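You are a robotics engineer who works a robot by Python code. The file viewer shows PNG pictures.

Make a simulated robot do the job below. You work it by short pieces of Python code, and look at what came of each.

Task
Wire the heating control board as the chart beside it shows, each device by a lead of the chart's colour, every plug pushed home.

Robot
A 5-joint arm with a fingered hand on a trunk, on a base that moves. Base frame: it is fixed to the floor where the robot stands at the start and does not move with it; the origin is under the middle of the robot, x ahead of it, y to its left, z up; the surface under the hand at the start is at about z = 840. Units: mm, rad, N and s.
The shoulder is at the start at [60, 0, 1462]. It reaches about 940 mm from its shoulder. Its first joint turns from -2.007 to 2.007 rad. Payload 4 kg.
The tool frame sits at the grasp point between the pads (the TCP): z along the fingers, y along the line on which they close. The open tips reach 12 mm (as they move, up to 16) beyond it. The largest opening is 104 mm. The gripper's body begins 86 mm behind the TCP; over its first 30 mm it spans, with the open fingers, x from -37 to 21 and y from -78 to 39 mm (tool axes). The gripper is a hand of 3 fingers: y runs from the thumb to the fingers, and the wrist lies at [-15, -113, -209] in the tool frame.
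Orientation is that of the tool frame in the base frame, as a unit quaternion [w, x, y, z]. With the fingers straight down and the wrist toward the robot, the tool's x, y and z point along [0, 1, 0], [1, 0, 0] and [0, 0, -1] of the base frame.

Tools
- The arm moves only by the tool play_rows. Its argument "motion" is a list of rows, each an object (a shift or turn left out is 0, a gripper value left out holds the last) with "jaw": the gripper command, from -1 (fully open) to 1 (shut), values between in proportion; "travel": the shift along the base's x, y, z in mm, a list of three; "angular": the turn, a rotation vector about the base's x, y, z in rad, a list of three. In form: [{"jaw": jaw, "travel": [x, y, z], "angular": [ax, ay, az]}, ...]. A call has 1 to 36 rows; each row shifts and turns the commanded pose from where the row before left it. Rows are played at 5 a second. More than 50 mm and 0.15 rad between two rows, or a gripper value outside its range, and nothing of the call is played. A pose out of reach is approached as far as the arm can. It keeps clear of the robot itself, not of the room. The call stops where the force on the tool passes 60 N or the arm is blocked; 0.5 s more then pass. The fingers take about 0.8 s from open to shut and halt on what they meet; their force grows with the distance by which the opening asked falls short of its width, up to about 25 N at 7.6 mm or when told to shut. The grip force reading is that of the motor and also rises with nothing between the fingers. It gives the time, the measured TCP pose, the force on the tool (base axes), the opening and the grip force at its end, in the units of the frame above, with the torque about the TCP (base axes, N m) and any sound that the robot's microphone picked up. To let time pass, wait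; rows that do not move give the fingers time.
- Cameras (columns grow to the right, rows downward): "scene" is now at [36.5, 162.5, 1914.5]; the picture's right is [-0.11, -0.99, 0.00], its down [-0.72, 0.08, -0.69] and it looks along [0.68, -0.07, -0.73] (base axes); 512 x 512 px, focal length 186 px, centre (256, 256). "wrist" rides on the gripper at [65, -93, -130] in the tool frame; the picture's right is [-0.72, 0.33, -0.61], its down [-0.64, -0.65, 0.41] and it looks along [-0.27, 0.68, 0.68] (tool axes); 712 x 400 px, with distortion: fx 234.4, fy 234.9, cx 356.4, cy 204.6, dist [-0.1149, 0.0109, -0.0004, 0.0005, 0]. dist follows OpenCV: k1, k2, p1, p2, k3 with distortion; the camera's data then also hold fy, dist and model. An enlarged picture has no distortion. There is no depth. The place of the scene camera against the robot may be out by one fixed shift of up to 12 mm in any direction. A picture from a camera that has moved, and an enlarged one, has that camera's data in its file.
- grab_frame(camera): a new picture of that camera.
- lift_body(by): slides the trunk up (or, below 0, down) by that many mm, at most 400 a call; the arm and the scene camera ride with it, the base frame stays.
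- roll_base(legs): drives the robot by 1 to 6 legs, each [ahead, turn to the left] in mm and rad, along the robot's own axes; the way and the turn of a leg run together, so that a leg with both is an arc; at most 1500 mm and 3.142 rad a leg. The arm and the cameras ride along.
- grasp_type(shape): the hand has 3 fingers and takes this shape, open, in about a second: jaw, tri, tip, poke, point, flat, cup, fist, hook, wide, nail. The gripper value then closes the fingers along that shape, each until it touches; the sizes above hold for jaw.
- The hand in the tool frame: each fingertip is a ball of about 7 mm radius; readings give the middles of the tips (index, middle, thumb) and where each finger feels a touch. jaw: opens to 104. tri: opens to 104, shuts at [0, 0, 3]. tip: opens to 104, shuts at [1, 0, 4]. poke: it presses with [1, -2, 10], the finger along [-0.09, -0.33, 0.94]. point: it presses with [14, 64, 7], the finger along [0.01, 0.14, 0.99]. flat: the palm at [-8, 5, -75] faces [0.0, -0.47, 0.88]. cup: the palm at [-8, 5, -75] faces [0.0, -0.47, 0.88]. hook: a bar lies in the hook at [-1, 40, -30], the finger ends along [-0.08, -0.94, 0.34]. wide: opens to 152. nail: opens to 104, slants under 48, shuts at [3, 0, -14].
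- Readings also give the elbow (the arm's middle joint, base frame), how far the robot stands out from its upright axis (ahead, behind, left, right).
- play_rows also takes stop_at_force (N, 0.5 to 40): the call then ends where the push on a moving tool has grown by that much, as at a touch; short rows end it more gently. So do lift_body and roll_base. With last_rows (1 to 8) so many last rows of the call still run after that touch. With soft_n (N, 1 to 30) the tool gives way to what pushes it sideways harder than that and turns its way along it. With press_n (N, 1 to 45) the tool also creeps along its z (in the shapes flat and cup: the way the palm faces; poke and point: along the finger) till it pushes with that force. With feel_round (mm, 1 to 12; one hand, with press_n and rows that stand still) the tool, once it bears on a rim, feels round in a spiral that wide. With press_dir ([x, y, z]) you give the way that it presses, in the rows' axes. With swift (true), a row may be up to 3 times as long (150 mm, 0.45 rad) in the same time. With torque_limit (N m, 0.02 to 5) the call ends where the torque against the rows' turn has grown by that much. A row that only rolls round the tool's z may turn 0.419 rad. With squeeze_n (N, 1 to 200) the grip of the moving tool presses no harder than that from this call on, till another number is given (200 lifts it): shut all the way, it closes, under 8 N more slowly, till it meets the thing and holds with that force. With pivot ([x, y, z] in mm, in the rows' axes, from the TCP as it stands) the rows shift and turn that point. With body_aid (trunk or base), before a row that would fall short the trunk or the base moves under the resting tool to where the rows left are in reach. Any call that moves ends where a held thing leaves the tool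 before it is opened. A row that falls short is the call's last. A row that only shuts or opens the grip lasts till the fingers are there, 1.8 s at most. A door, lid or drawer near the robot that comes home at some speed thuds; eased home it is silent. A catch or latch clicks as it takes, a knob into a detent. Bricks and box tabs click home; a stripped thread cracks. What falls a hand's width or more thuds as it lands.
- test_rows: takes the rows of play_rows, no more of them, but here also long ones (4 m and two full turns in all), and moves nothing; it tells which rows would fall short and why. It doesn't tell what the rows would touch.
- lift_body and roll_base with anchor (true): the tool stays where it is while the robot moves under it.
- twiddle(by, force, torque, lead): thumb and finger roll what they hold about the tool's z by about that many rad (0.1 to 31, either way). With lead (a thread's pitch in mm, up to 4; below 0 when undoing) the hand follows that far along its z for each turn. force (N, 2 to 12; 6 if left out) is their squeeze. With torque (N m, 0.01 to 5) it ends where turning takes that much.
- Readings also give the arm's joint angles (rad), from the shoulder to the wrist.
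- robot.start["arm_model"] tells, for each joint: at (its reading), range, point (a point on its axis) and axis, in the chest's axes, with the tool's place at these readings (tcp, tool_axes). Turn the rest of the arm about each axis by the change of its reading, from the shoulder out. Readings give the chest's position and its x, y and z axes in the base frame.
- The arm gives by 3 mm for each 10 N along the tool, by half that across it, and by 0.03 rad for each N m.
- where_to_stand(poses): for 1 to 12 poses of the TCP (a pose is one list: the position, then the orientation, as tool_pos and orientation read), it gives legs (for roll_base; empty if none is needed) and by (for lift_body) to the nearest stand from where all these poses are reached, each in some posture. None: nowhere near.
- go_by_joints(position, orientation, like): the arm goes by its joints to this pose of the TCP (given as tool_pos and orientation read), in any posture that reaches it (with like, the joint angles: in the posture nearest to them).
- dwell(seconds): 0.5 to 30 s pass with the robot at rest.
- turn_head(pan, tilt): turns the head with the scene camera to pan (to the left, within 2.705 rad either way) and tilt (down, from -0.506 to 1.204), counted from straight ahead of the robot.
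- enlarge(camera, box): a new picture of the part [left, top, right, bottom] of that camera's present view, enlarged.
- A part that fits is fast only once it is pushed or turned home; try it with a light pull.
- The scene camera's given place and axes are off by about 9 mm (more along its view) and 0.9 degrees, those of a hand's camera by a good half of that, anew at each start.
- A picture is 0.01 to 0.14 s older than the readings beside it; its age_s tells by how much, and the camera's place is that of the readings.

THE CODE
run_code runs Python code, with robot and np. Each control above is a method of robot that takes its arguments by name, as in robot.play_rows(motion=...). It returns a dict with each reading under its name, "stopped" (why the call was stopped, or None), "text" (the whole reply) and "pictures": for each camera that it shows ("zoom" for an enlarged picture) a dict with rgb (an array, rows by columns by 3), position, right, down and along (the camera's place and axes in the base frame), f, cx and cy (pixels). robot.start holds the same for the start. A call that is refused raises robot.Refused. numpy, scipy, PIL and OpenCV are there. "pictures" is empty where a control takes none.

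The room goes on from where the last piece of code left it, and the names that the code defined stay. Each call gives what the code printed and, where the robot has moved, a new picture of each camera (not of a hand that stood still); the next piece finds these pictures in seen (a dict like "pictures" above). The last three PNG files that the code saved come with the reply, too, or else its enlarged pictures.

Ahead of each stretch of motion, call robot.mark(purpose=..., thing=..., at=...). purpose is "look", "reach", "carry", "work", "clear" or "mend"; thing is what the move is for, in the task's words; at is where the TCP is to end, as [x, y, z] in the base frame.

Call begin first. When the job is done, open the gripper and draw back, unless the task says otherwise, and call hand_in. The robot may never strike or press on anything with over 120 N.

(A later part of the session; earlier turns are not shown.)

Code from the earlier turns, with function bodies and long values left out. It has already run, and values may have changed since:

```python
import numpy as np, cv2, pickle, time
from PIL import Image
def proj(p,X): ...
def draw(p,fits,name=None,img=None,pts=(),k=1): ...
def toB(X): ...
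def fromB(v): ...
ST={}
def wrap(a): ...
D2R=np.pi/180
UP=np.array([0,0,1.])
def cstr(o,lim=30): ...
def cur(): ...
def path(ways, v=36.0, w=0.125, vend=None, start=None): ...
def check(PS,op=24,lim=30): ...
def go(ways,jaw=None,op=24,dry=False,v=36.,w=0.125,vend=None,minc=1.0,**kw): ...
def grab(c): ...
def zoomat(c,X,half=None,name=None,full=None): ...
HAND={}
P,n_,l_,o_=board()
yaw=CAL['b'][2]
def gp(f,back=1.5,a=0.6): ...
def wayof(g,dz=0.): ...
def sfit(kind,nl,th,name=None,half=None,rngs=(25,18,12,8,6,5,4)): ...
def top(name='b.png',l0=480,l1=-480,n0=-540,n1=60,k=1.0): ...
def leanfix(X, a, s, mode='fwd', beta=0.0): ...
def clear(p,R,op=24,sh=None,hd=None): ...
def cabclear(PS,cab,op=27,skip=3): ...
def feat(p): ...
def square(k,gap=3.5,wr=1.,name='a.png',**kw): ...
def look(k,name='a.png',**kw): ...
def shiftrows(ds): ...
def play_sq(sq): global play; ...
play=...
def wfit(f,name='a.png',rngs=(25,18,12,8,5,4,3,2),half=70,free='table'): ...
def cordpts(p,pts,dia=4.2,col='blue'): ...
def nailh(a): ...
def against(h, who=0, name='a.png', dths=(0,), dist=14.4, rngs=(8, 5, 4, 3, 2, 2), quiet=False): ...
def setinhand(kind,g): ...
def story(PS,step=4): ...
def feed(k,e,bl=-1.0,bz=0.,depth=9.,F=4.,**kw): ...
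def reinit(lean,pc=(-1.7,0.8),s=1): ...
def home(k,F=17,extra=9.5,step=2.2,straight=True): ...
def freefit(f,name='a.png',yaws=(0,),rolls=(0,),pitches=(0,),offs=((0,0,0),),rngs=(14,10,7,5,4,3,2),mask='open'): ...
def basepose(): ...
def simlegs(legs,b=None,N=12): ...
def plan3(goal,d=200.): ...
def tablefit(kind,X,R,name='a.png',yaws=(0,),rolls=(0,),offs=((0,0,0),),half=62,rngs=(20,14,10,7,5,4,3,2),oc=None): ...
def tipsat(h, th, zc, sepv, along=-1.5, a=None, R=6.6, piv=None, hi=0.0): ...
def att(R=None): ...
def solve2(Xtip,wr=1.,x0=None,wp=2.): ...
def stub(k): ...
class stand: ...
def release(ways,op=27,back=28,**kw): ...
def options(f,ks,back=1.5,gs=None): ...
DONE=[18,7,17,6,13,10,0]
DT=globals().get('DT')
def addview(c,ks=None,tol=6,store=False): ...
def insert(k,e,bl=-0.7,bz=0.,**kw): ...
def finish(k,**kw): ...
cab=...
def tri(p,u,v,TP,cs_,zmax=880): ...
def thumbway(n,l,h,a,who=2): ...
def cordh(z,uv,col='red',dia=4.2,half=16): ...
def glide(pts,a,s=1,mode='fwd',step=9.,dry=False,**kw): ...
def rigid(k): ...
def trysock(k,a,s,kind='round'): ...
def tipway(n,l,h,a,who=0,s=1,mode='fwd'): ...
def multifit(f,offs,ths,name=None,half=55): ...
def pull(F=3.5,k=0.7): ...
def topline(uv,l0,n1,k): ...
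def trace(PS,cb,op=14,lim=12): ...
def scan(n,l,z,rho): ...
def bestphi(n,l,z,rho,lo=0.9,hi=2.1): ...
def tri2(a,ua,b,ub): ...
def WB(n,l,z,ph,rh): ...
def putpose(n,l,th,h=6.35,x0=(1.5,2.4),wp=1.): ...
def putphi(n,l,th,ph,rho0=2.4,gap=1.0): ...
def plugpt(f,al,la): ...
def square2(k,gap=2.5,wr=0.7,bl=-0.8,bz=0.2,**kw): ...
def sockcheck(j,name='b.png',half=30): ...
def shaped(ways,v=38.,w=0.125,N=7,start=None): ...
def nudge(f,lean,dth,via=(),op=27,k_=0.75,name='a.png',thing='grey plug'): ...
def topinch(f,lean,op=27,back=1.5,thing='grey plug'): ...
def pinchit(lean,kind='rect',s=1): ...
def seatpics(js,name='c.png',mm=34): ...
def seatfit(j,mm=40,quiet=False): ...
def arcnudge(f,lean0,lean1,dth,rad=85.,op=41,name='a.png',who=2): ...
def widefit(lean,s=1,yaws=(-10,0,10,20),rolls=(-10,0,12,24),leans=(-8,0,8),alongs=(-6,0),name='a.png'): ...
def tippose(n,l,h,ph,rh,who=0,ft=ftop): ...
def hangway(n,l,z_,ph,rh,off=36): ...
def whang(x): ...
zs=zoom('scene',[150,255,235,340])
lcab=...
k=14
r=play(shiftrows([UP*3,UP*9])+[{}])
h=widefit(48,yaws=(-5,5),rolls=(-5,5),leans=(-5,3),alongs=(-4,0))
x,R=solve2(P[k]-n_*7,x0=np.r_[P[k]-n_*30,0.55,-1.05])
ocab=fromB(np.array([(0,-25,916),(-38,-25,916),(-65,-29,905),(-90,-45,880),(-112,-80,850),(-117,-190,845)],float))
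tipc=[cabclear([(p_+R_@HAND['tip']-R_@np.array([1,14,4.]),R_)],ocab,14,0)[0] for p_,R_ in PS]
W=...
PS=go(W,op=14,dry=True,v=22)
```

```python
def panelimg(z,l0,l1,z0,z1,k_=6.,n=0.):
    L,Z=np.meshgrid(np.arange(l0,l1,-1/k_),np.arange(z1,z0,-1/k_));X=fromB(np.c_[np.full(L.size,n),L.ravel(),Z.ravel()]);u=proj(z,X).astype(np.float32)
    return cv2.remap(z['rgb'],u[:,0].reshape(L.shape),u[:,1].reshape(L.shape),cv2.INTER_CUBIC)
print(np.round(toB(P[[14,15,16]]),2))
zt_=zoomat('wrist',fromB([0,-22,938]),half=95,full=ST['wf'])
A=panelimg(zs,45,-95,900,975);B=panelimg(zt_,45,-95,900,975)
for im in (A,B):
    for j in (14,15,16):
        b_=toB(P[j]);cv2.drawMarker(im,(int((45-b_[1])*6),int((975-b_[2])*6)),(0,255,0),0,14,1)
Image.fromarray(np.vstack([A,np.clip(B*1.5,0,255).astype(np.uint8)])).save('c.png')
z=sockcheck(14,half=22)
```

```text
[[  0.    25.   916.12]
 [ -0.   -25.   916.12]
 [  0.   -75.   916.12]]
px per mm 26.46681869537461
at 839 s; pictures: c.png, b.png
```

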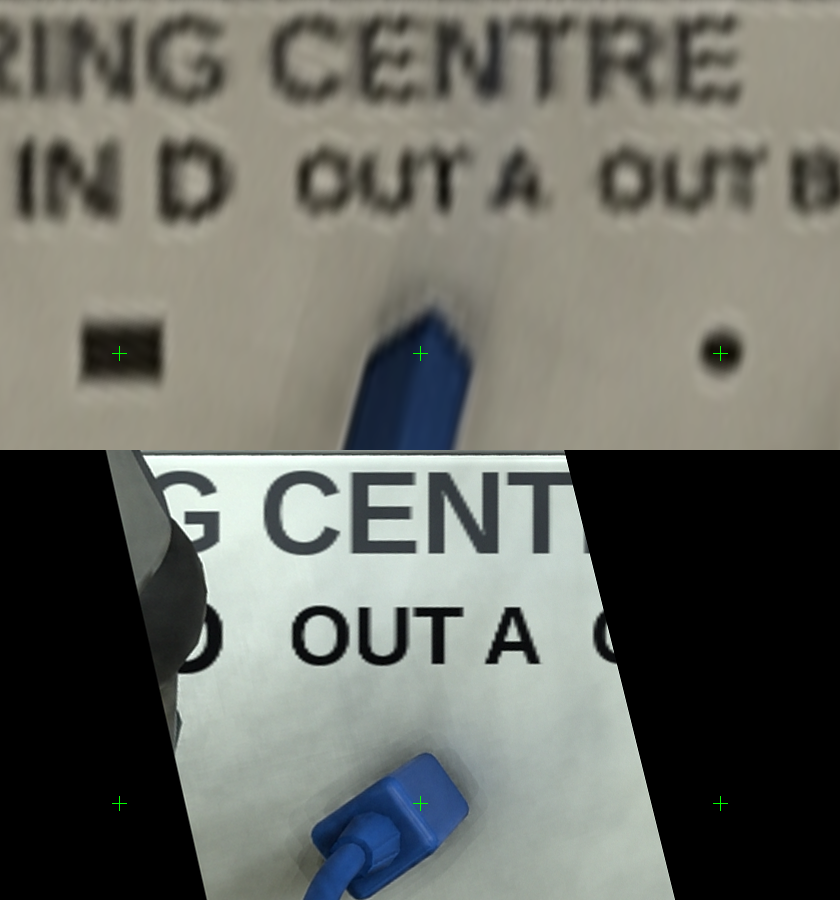

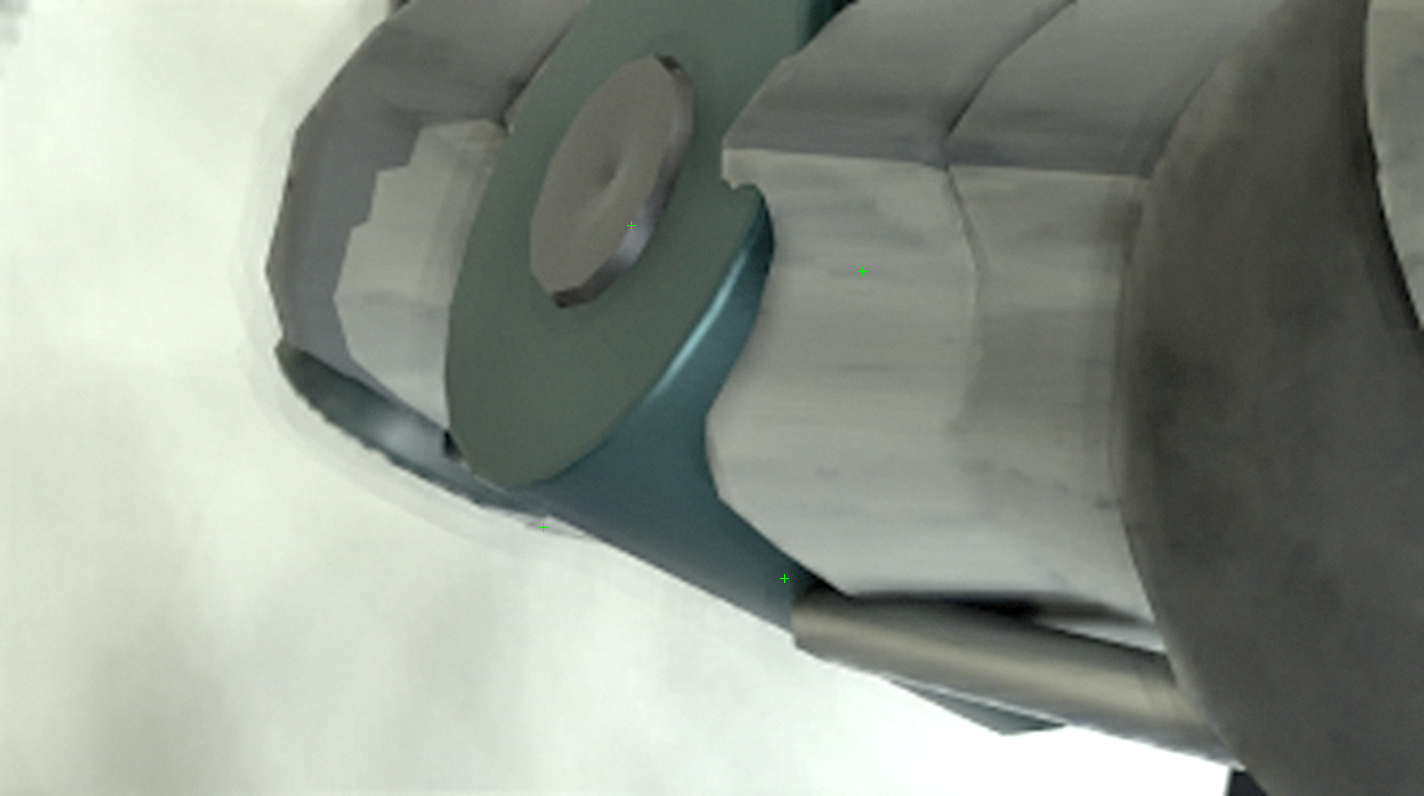

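```python
import inspect
import glob,re,os
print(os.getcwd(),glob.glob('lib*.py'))
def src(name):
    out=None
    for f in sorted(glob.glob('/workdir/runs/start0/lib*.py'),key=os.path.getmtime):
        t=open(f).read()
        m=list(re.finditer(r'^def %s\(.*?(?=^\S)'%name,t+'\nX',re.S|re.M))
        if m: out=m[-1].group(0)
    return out
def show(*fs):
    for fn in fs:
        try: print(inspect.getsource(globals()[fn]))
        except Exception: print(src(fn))
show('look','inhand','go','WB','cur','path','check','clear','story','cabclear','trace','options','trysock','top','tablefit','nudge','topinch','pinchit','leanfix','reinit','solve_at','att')
print(DT,HAND)
```

```text
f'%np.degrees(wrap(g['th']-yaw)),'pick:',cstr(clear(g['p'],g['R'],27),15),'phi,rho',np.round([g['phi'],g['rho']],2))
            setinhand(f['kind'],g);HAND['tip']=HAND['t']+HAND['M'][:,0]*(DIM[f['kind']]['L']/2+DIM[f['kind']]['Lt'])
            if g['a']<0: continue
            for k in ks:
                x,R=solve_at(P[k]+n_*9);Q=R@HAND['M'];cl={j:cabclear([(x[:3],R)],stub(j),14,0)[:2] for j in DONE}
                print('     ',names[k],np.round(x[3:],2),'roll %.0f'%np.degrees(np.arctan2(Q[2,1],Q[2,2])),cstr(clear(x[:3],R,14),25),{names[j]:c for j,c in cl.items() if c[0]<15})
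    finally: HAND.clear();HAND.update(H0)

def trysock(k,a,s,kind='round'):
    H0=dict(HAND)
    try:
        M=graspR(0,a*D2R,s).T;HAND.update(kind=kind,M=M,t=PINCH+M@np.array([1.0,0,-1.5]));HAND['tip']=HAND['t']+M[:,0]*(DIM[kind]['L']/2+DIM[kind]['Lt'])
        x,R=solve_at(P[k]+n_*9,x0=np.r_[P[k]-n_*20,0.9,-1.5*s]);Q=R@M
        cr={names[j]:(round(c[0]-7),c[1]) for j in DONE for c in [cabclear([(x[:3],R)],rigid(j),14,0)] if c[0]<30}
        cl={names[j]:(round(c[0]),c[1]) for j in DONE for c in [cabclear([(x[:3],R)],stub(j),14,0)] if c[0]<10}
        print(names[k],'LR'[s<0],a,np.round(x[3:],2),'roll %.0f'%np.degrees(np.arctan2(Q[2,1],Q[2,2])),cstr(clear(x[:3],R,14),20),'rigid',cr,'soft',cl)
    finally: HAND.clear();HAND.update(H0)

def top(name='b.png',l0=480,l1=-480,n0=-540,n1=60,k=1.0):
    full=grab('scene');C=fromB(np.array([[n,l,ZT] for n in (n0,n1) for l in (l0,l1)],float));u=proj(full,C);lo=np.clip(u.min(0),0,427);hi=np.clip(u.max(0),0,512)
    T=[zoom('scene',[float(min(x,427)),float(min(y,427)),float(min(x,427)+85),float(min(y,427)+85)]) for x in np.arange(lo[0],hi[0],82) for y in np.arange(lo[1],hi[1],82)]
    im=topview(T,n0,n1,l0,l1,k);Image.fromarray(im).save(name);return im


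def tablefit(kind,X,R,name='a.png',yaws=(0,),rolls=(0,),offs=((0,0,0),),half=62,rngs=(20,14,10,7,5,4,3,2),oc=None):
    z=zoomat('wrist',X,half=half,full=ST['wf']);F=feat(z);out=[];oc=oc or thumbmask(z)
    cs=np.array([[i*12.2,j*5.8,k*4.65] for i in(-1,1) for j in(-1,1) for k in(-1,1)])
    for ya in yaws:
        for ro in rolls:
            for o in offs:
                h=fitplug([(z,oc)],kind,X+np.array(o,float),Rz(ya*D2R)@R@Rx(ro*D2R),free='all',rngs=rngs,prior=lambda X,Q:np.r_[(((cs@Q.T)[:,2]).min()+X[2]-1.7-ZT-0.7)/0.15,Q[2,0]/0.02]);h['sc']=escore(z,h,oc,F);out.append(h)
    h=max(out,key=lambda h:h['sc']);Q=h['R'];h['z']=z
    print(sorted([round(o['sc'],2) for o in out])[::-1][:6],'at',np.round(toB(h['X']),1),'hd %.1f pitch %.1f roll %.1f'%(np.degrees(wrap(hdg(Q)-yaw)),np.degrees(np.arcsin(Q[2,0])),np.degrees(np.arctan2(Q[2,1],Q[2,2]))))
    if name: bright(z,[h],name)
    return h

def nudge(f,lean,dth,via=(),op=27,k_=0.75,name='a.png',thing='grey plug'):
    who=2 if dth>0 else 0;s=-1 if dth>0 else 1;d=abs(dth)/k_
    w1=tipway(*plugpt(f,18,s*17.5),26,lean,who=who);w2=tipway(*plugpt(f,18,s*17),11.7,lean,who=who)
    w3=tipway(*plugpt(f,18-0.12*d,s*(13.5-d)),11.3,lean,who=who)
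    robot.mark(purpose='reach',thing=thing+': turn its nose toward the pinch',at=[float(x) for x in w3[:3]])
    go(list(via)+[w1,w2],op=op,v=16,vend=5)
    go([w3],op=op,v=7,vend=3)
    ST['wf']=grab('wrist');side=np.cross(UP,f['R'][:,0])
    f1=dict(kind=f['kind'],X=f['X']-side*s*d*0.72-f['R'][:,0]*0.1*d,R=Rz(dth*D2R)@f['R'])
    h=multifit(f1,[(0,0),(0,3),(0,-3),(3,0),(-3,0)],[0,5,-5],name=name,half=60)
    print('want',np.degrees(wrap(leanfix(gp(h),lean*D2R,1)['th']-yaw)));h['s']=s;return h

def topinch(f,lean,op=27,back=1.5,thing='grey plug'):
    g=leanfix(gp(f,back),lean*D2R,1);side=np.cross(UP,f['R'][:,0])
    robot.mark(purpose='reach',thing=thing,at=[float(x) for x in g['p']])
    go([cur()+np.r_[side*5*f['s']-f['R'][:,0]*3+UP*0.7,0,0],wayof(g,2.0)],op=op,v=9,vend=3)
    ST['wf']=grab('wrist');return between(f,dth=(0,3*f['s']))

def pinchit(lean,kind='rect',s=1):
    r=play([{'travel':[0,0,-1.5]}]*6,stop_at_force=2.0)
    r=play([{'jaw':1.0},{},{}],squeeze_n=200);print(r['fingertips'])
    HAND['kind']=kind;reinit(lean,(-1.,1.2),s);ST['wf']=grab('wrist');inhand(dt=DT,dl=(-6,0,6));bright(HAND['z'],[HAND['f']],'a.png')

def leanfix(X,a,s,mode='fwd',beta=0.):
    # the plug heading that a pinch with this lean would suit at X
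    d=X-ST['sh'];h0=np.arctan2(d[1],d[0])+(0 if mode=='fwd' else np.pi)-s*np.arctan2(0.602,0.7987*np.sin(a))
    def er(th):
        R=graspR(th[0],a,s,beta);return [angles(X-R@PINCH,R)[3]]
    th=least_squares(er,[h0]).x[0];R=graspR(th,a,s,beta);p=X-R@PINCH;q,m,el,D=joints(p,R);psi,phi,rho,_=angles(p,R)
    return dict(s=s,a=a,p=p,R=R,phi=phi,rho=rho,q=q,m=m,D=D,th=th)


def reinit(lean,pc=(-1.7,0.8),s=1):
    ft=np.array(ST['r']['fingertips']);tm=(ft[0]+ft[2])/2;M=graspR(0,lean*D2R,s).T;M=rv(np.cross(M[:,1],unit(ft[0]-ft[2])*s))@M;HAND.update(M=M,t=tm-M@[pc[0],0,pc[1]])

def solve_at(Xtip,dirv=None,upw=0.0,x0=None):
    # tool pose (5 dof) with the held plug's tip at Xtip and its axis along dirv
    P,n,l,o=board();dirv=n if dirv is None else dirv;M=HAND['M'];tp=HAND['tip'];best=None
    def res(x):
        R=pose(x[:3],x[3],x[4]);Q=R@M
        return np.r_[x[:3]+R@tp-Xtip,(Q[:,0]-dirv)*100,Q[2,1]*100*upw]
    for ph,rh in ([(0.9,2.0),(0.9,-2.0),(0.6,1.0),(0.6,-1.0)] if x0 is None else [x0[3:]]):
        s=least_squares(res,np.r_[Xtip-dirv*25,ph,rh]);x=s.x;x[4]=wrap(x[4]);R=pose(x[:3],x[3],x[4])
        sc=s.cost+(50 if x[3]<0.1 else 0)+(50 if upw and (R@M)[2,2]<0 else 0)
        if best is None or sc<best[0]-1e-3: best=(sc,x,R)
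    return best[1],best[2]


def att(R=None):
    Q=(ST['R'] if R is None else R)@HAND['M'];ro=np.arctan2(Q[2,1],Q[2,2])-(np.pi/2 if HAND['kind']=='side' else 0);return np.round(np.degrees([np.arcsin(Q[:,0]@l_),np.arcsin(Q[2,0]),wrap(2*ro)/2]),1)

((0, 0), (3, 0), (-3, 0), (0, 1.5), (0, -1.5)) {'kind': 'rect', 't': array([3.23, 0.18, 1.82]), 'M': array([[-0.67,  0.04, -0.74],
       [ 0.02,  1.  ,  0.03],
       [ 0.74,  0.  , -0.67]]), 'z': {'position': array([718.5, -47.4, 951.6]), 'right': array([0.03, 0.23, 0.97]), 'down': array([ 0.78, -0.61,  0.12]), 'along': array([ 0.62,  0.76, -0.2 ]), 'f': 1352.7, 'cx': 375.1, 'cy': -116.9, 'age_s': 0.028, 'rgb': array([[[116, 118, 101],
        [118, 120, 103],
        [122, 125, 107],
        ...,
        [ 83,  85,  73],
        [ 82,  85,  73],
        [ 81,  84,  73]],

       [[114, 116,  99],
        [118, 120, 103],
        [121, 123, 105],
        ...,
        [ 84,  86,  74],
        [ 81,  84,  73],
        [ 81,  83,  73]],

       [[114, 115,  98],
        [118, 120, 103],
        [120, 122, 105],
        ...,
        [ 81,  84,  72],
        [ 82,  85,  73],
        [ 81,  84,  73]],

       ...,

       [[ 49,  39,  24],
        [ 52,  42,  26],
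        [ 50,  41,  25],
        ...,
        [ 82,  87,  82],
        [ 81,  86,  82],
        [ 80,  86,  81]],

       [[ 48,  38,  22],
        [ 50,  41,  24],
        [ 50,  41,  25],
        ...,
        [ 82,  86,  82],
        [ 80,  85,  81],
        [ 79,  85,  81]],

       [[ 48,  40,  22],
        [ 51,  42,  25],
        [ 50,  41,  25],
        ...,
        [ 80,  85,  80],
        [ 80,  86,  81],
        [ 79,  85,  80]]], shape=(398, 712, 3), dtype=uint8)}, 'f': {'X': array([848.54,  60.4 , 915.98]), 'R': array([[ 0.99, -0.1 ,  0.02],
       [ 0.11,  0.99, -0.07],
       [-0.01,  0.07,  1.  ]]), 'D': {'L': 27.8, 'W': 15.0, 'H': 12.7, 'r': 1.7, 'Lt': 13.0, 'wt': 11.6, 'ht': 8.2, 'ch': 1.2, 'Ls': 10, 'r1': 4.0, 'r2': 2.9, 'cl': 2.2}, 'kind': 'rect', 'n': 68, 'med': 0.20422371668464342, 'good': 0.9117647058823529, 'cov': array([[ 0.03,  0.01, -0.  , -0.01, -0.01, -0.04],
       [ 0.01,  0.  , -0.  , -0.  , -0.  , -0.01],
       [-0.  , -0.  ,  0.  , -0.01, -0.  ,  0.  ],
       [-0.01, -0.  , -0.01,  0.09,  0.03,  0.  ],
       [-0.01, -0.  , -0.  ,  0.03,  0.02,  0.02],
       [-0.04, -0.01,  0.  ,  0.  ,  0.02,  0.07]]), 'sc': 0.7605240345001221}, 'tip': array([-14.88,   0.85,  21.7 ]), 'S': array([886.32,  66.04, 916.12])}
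at 839 s; pictures: none, as the robot has not moved
```

```python
k=14
e=square2(k,2.8,bl=0.0,bz=0.0,dt=DT,dl=(-4,0,4))
zt_=zoomat('wrist',fromB([0,-22,938]),half=95,full=ST['wf'])
a=panelimg(zs,45,-95,900,975);b=panelimg(zt_,45,-95,900,975)
def nb(x):
    x=x.astype(float);lo,hi=np.percentile(x[x>0],[1,99.5]);return np.clip((x-lo)/(hi-lo)*255,0,255).astype(np.uint8)
im=np.vstack([nb(a),nb(b)])
for x in (420,): im[:,x,:]=[255,0,0]
Image.fromarray(im).save('b.png')
```

```text
rows 2 | wc 19 tip@2
t 840.1 stop: None B [-29.   24.1 918.8] F [-0.7, -0.2, -1.3] w 6.3 gf 11.2 ['touch: [[1.2, 7.4, 5.2], -, [0.5, -6.6, 2.2]]']
wrist no sockets
inhand t [3.4 0.2 2.1] pinch at [3.2 0. ] lean 47.7 yaw 1.4 roll 1.5 off line 6.0 -1.4 sep 24.6 scores [0.71, 0.71, 0.41, 0.71, 0.38, 0.71, 0.57, 0.71, 0.3, 0.29, 0.43, 0.42, 0.44, 0.26, 0.71]
tip-socket n,l,z [-1.99 -1.04 -1.25] | yaw,pitch,roll [ 0.7 -0.2  1.1]
at 840 s; pictures: scene, wrist, a.png, b.png
```

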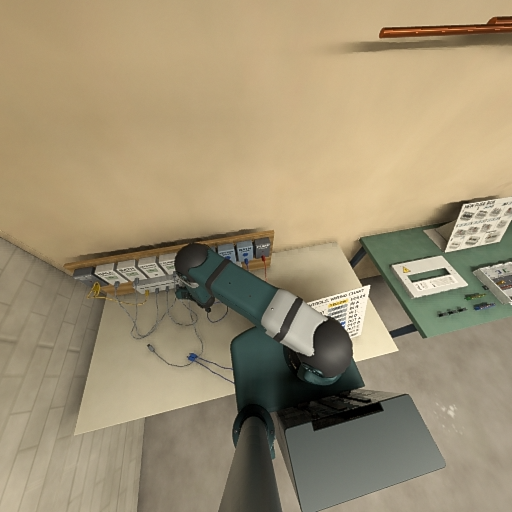

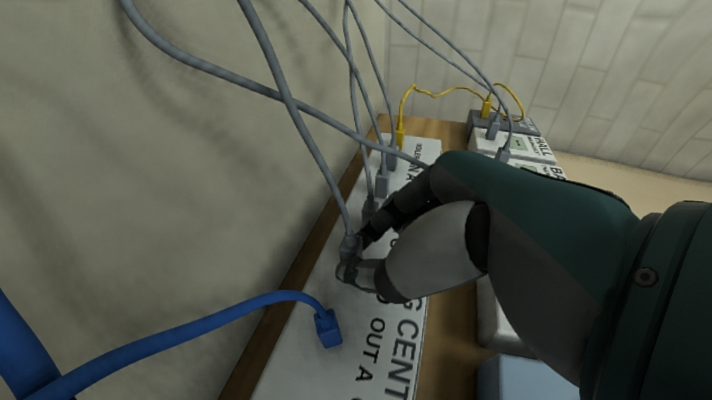

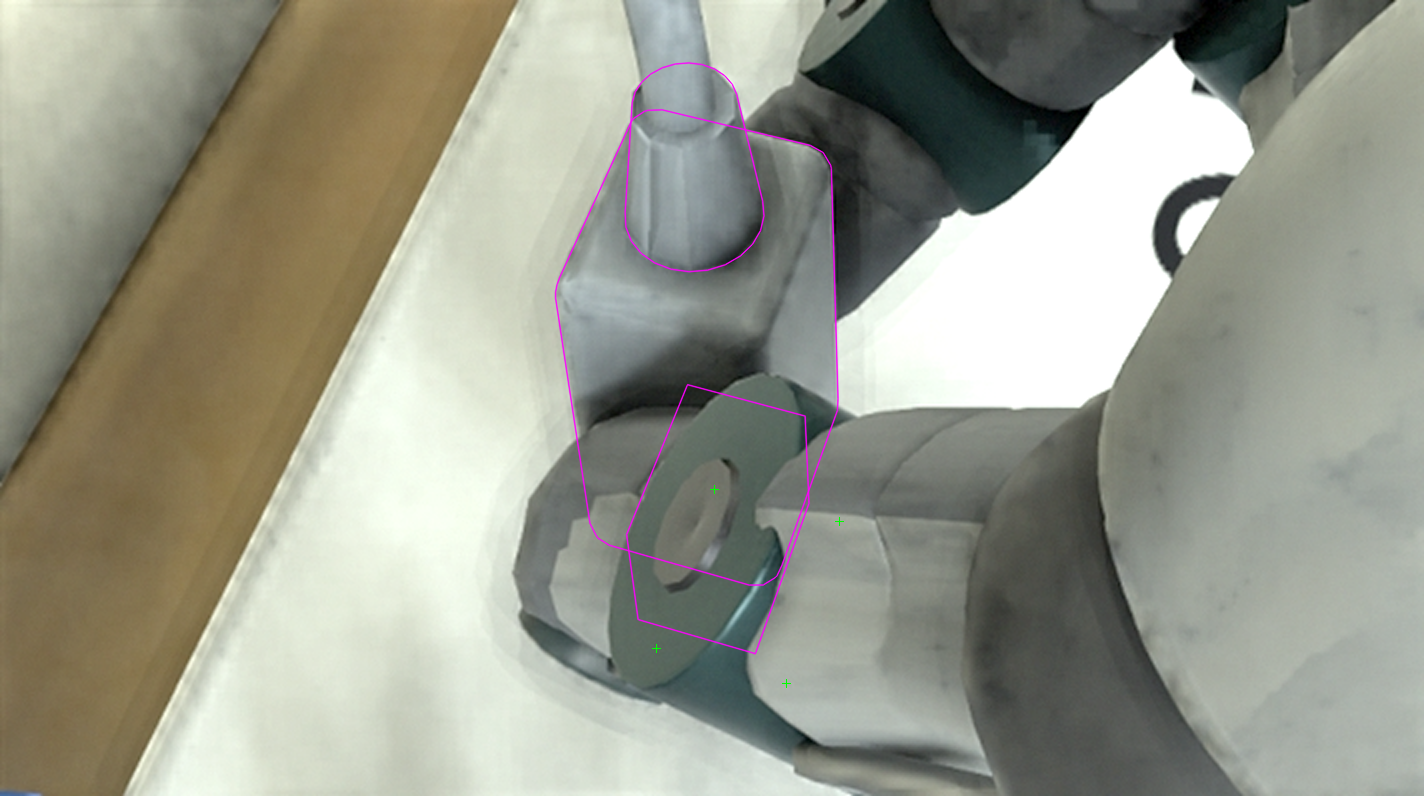

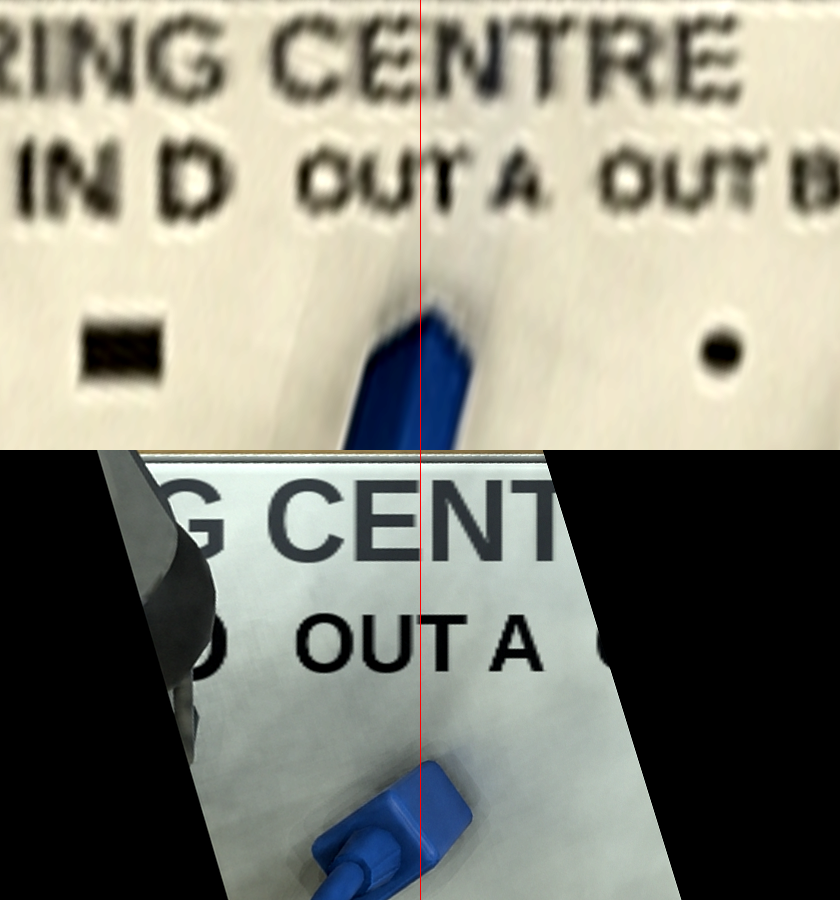

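```python
e=insert(k,e,bl=-0.8,bz=-1.1,dt=DT)
```

```text
t 841.8 stop: stopped in row 5: the force on the tool changed by as much as was asked; the commanded pose now lies on the row's line, as far along as the tool got B [-23.   25.5 918.2] F [-0.4, -0.6, -0.8] w 6.3 gf 19.2 ['touch: [[0.1, 8.3, 4.5], -, [-0.1, -7.0, 2.8]]']
wrist no sockets
inhand t [2.3 0.8 2.4] pinch at [2.6 1. ] lean 47.3 yaw 0.8 roll 2.5 off line 4.6 0.8 sep 22.2 scores [0.7, 0.7, 0.43, 0.7, 0.23]
tip-socket n,l,z [ 5.34 -0.02 -0.32] | yaw,pitch,roll [-0.2  0.   0. ]
t 843.7 stop: None B [-12.9  23.8 920.2] F [-15.2, 0.2, -1.0] w 6.1 gf 24.4 ['touch: [[0.9, 8.0, 3.7], -, [1.1, -6.6, 2.5]]', 'heard: snap']
wrist no sockets
inhand t [4.2 0.5 1.1] pinch at [3.8 0.6] lean 47.3 yaw 1.0 roll 1.0 off line 1.7 1.4 sep 23.0 scores [0.53, 0.34, 0.57, 0.26, 0.56]
tip-socket n,l,z [12.53 -0.96  0.55] | yaw,pitch,roll [-1.  -0.   1.6]
t 845.0 stop: None B [-14.7  24.6 918.6] F [7.4, -1.1, -0.7] w 5.4 gf 25.1 ['mean force: [6.55, 0.51, -1.94]', 'touch: [[0.3, 7.5, 4.3], -, [-1.1, -6.7, 3.5]]']
wrist no sockets
inhand t [1.9 0.2 0.9] pinch at [2.7 0. ] lean 48.4 yaw 1.0 roll 3.2 off line -0.0 -2.3 sep 23.9 scores [0.21, 0.22, 0.17, 0.46, 0.14]
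tip-socket n,l,z [11.03 -0.88  1.06] | yaw,pitch,roll [-0.3 -0.7 -0.4]
SNAPPED
at 845 s; pictures: scene, wrist, a.png
```

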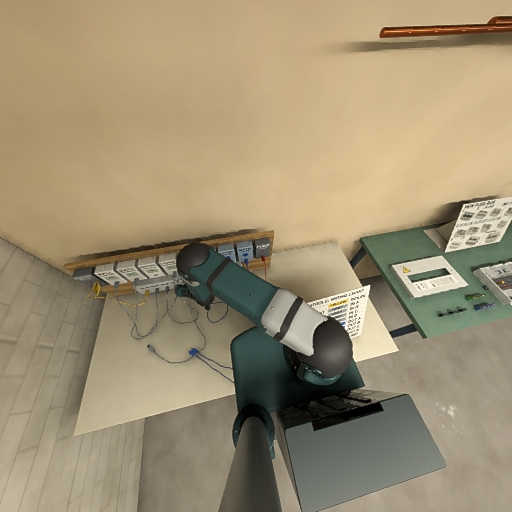

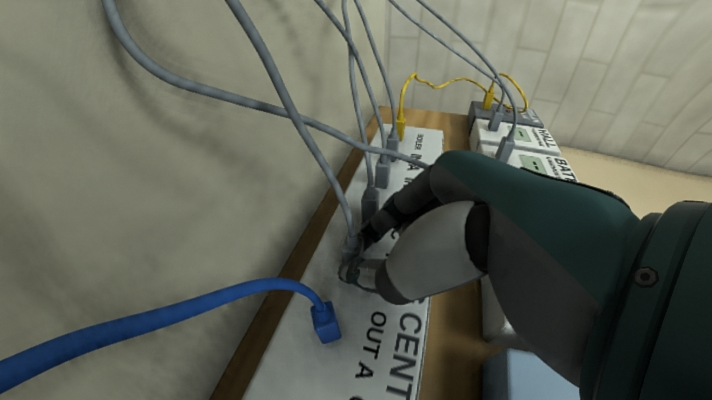

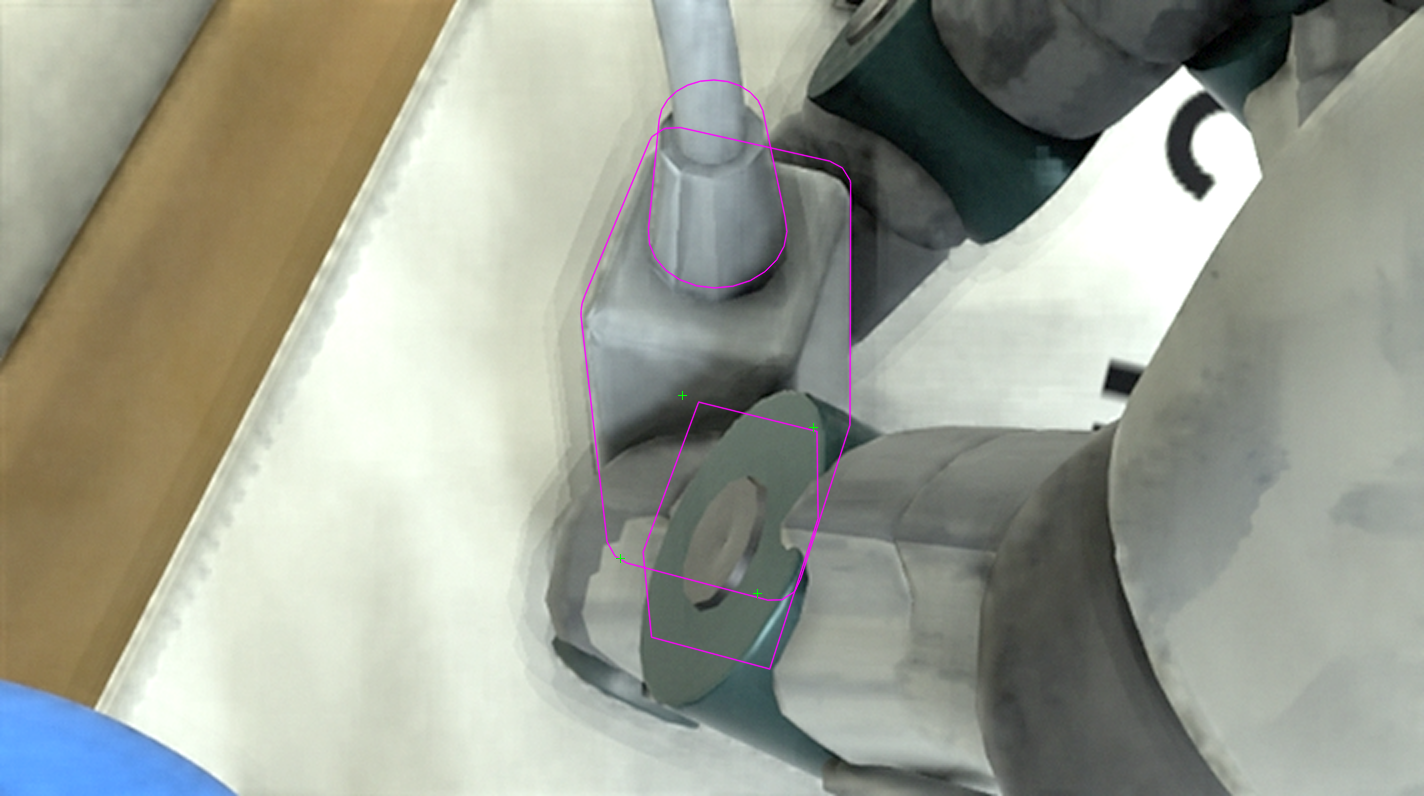

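```python
DONE.append(14)
im=top('b.png',l0=400,l1=-200,n0=-540,n1=20,k=1.8)
print(im.shape,cur()[3:],toB(ST['p']))
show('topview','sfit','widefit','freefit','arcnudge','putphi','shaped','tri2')
```

```text
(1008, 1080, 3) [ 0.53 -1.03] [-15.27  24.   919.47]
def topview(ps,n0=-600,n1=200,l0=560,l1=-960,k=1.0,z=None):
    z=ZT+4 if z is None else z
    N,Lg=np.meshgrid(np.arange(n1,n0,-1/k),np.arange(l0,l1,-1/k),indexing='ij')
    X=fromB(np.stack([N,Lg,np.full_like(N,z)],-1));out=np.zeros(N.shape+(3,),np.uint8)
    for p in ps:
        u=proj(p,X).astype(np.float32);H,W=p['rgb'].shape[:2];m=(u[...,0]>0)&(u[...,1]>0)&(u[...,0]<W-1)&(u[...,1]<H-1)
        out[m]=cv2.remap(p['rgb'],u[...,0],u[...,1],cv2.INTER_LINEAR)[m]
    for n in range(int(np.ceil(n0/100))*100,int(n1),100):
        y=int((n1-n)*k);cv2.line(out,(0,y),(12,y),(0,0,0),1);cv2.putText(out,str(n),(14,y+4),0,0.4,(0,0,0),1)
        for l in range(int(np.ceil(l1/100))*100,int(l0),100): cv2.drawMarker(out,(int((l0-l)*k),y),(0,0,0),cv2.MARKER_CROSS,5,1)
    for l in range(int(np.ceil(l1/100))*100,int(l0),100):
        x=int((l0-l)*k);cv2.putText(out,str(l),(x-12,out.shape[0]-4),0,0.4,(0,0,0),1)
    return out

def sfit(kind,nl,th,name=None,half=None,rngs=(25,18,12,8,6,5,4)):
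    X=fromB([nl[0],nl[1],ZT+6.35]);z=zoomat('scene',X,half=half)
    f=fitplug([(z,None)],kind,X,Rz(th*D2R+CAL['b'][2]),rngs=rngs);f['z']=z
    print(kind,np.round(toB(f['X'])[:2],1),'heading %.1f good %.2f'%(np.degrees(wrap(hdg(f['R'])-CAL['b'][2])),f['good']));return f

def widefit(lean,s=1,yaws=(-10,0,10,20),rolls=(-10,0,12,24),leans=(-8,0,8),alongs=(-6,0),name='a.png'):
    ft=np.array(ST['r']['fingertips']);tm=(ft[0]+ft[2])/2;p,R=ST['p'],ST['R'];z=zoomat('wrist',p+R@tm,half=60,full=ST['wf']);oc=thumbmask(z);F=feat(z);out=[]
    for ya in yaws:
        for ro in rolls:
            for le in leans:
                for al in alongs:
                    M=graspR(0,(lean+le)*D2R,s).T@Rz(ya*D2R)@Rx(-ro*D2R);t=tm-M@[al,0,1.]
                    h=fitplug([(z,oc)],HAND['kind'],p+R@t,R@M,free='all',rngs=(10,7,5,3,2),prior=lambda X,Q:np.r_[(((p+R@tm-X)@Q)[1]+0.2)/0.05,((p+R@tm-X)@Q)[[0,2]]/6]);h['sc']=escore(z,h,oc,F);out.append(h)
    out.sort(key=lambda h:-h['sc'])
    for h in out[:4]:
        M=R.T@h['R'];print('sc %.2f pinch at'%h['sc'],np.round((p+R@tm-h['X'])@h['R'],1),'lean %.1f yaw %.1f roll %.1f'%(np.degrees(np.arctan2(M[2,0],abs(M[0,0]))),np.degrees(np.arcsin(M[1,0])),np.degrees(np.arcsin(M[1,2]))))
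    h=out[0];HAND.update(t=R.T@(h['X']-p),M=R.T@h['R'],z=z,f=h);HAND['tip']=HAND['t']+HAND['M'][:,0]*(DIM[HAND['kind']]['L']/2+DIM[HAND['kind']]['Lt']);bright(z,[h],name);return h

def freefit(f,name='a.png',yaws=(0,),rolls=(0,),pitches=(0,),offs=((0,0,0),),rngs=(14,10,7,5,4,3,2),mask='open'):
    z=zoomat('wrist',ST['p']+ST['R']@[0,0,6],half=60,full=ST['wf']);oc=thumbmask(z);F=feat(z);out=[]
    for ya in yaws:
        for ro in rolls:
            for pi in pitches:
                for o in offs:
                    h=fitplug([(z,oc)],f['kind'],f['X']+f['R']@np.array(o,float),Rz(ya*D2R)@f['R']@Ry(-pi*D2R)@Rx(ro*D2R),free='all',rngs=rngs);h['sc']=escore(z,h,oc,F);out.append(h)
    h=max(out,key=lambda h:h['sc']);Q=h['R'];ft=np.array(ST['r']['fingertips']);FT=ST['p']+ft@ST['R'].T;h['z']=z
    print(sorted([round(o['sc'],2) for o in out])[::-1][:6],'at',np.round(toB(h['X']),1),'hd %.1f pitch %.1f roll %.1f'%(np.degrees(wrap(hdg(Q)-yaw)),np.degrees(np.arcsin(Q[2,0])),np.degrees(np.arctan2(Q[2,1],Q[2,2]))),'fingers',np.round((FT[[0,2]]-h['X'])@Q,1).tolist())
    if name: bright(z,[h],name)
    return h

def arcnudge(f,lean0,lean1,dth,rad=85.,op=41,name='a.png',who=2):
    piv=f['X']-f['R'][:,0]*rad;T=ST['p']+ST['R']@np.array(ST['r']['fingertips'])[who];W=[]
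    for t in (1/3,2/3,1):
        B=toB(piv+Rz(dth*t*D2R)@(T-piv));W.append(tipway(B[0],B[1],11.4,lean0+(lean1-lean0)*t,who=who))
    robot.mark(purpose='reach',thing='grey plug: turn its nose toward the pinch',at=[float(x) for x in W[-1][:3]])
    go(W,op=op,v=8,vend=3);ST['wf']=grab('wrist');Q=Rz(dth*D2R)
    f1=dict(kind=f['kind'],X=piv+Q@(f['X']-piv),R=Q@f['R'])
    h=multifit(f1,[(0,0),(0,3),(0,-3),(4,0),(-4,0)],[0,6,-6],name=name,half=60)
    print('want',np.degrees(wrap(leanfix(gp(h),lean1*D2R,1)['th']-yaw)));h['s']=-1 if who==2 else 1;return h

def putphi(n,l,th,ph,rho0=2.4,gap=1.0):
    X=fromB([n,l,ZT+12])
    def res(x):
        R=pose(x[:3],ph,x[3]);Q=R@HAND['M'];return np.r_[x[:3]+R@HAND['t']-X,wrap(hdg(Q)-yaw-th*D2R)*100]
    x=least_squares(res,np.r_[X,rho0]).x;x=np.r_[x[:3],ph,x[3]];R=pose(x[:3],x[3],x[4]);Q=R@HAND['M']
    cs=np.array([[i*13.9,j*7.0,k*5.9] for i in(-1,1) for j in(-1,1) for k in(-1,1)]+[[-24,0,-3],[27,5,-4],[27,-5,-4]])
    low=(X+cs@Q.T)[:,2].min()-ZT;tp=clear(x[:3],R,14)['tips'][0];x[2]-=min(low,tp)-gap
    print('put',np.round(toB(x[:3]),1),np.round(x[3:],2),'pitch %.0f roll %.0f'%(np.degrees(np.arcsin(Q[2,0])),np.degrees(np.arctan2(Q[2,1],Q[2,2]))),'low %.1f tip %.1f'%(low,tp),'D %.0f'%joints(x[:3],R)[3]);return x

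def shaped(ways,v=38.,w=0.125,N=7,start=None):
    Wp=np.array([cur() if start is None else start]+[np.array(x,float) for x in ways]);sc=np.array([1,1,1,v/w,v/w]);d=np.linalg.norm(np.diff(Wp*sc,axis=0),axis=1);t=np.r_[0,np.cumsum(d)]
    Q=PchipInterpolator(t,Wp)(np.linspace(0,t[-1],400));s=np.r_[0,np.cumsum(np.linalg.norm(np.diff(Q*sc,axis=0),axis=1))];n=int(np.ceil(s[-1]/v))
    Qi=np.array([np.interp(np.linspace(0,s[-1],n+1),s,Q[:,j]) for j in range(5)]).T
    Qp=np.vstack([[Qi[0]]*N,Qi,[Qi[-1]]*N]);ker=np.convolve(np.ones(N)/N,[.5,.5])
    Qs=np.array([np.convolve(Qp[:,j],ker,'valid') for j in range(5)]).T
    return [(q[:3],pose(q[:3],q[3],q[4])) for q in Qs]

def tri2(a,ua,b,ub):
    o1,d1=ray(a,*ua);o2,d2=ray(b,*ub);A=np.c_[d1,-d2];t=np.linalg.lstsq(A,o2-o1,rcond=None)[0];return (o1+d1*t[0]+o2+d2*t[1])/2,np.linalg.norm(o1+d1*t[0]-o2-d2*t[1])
at 845 s; pictures: b.png
```

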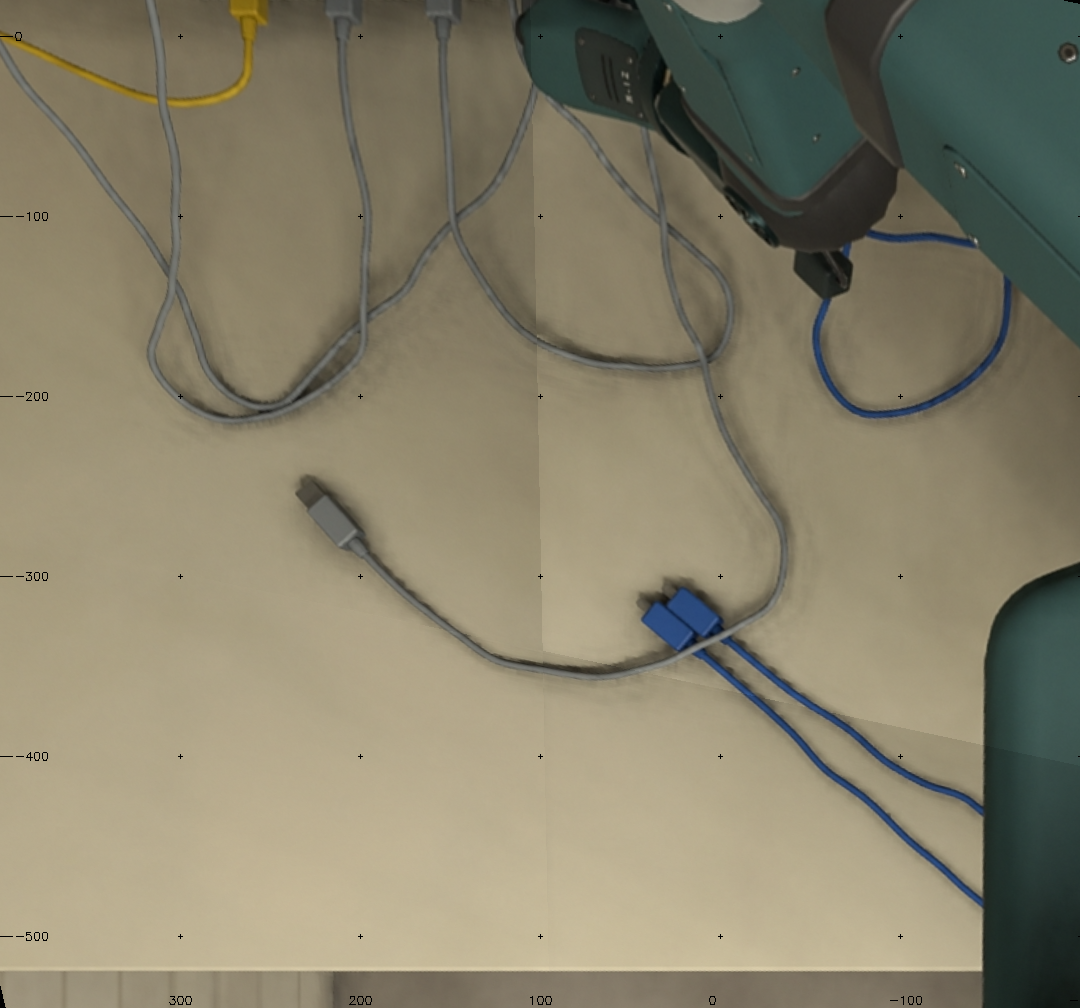

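```python
g4b=sfit('rect',(-269,215),39)
b3a=sfit('round',(-319,14),50);b3b=sfit('round',(-328,29),52)
draw(g4b['z'],[g4b],'a.png');draw(b3a['z'],[b3a,b3b],'b.png')
for a in (25,30,35,38,42,46,50):
    g=leanfix(gp(g4b,2),a*D2R,1);print(a,'want %.1f'%np.degrees(wrap(g['th']-yaw)),np.round([g['phi'],g['rho']],2),'D %.0f'%g['D'],cstr(clear(g['p'],g['R'],27),20))
for a in (25,30,35,38,42,46): trysock(3,a,1,'rect')
```

```text
rect [-270.9  212.2] heading 40.8 good 0.93
round [-320.4   13.8] heading 49.5 good 0.90
round [-327.7   28.3] heading 49.6 good 0.74
25 want 13.4 [ 0.81 -0.66] D 591 tips 3 tip; table 18 idx
30 want 18.1 [ 0.76 -0.76] D 587 tips 3 tip; table 17 idx
35 want 22.1 [ 0.71 -0.86] D 584 tips 3 tip; table 16 idx
38 want 24.3 [ 0.68 -0.91] D 582 tips 3 tip; table 15 idx
42 want 26.8 [ 0.64 -0.98] D 581 tips 3 tip; table 14 idx
46 want 29.1 [ 0.59 -1.04] D 580 tips 3 tip; table 13 idx
50 want 31.1 [ 0.54 -1.1 ] D 580 tips 3 tip; table 12 idx
KITCHEN THERMOSTAT L 25 [ 1.   -0.86] roll -13 dev 12 mid rigid {} soft {}
KITCHEN THERMOSTAT L 30 [ 0.88 -0.88] roll -8 dev 12 tip rigid {} soft {}
KITCHEN THERMOSTAT L 35 [ 0.74 -0.89] roll -2 dev 12 tip rigid {} soft {}
KITCHEN THERMOSTAT L 38 [ 0.66 -0.89] roll 1 dev 12 tip rigid {} soft {}
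KITCHEN THERMOSTAT L 42 [ 0.54 -0.89] roll 7 dev 12 tip rigid {} soft {}
KITCHEN THERMOSTAT L 46 [ 0.4  -0.86] roll 14 dev 12 tip rigid {} soft {}
at 845 s; pictures: a.png, b.png
```

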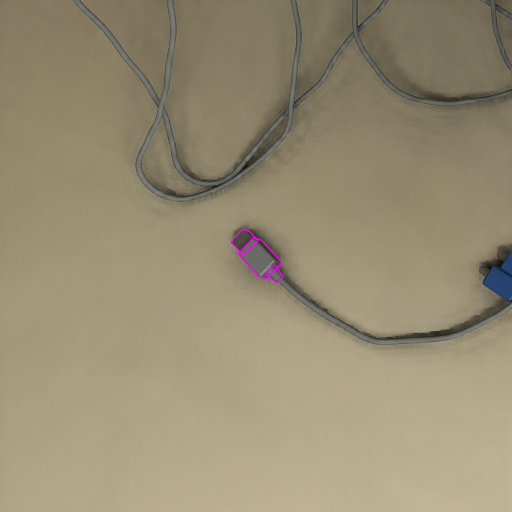

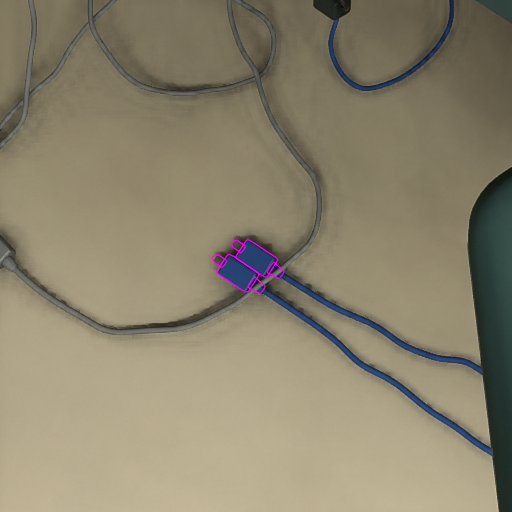

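```python
c=cur();b=c.copy();b[:3]+=-ST['R'][:,2]*28;print(toB(b[:3]))
g=leanfix(gp(g4b,2),38*D2R,1);hov=wayof(g,42);hov[:3]+=g4b['R'][:,0]*10
W=[WB(-74,14,932,0.55,-1.0),WB(-100,-12,935,0.58,-0.97),WB(-140,-32,940,0.64,-0.97),WB(-205,-18,940,0.74,-0.97),WB(-255,80,925,0.74,-0.94),hov]
PS=path([b]+W);check(PS,26)
print(np.round(toB(lcab)));print(np.round(toB(cab)));print(np.round(toB(ocab)))
trace(PS,lcab,26,8);print();trace(PS,cab,26,8);print();trace(PS,ocab,26,8)
```

```text
[-35.98  23.56 938.3 ]
rows 16 | wc 15 tip@1; trunk 26 wrist@8
[[ -38.   42. 1046.]
 [ -75.   40. 1032.]
 [-109.   33. 1000.]
 [-137.   22.  958.]
 [-157.    7.  924.]
 [-174.   -6.  898.]
 [-200.  -22.  860.]
 [-218.   -5.  843.]]
[[ -38. -126. 1046.]
 [ -85. -112. 1025.]
 [-110.  -98.  998.]
 [-133.  -85.  941.]
 [-159.  -67.  893.]
 [-189.  -47.  854.]
 [-217.  -70.  842.]]
[[  -0.  -25.  916.]
 [ -38.  -25.  916.]
 [ -65.  -29.  905.]
 [ -90.  -45.  880.]
 [-112.  -80.  850.]
 [-117. -190.  845.]]
    0 [-15.  24. 919.] palm -6 cord pt [ -98.   35. 1010.] in tool [ -11.   14. -122.]
    1 [-24.  24. 932.] palm -21 cord pt [ -98.   35. 1010.] in tool [  -8.   14. -107.]
    2 [-48.  22. 937.] palm -15 cord pt [-107.   33. 1002.] in tool [ -7.  15. -87.]
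    3 [-79.  10. 932.] mid -9 cord pt [-115.   31.  991.] in tool [-16.  24. -66.]
    4 [-103.  -14.  935.] idx -8 cord pt [-135.   23.  961.] in tool [  6.  39. -39.]
at 845 s; pictures: none, as the robot has not moved
```

```python
robot.mark(purpose='clear',thing='let go of the plug in IN D and go to the other plug of the grey lead',at=[float(x) for x in hov[:3]])
release(W,op=26,back=28)
ST['wf']=grab('wrist')
g4b=multifit(g4b,[(0,0),(0,4),(0,-4),(4,0),(-4,0)],[0,5,-5],name='a.png',half=50)
```

```text
rows 16 | wc 15 tip@1; trunk 26 wrist@8
t 850.5 stop: None B [-269.8  217.3  896. ] F [-0.5, -0.6, 0.6] w 28.2 gf 0.0 []
   miss [-2.9  0.6  0.9]
[-270.1  214.   846.4] heading 41.5 [0.67, 0.66, 0.66, 0.66, 0.66]
at 851 s; pictures: scene, wrist, a.png
```

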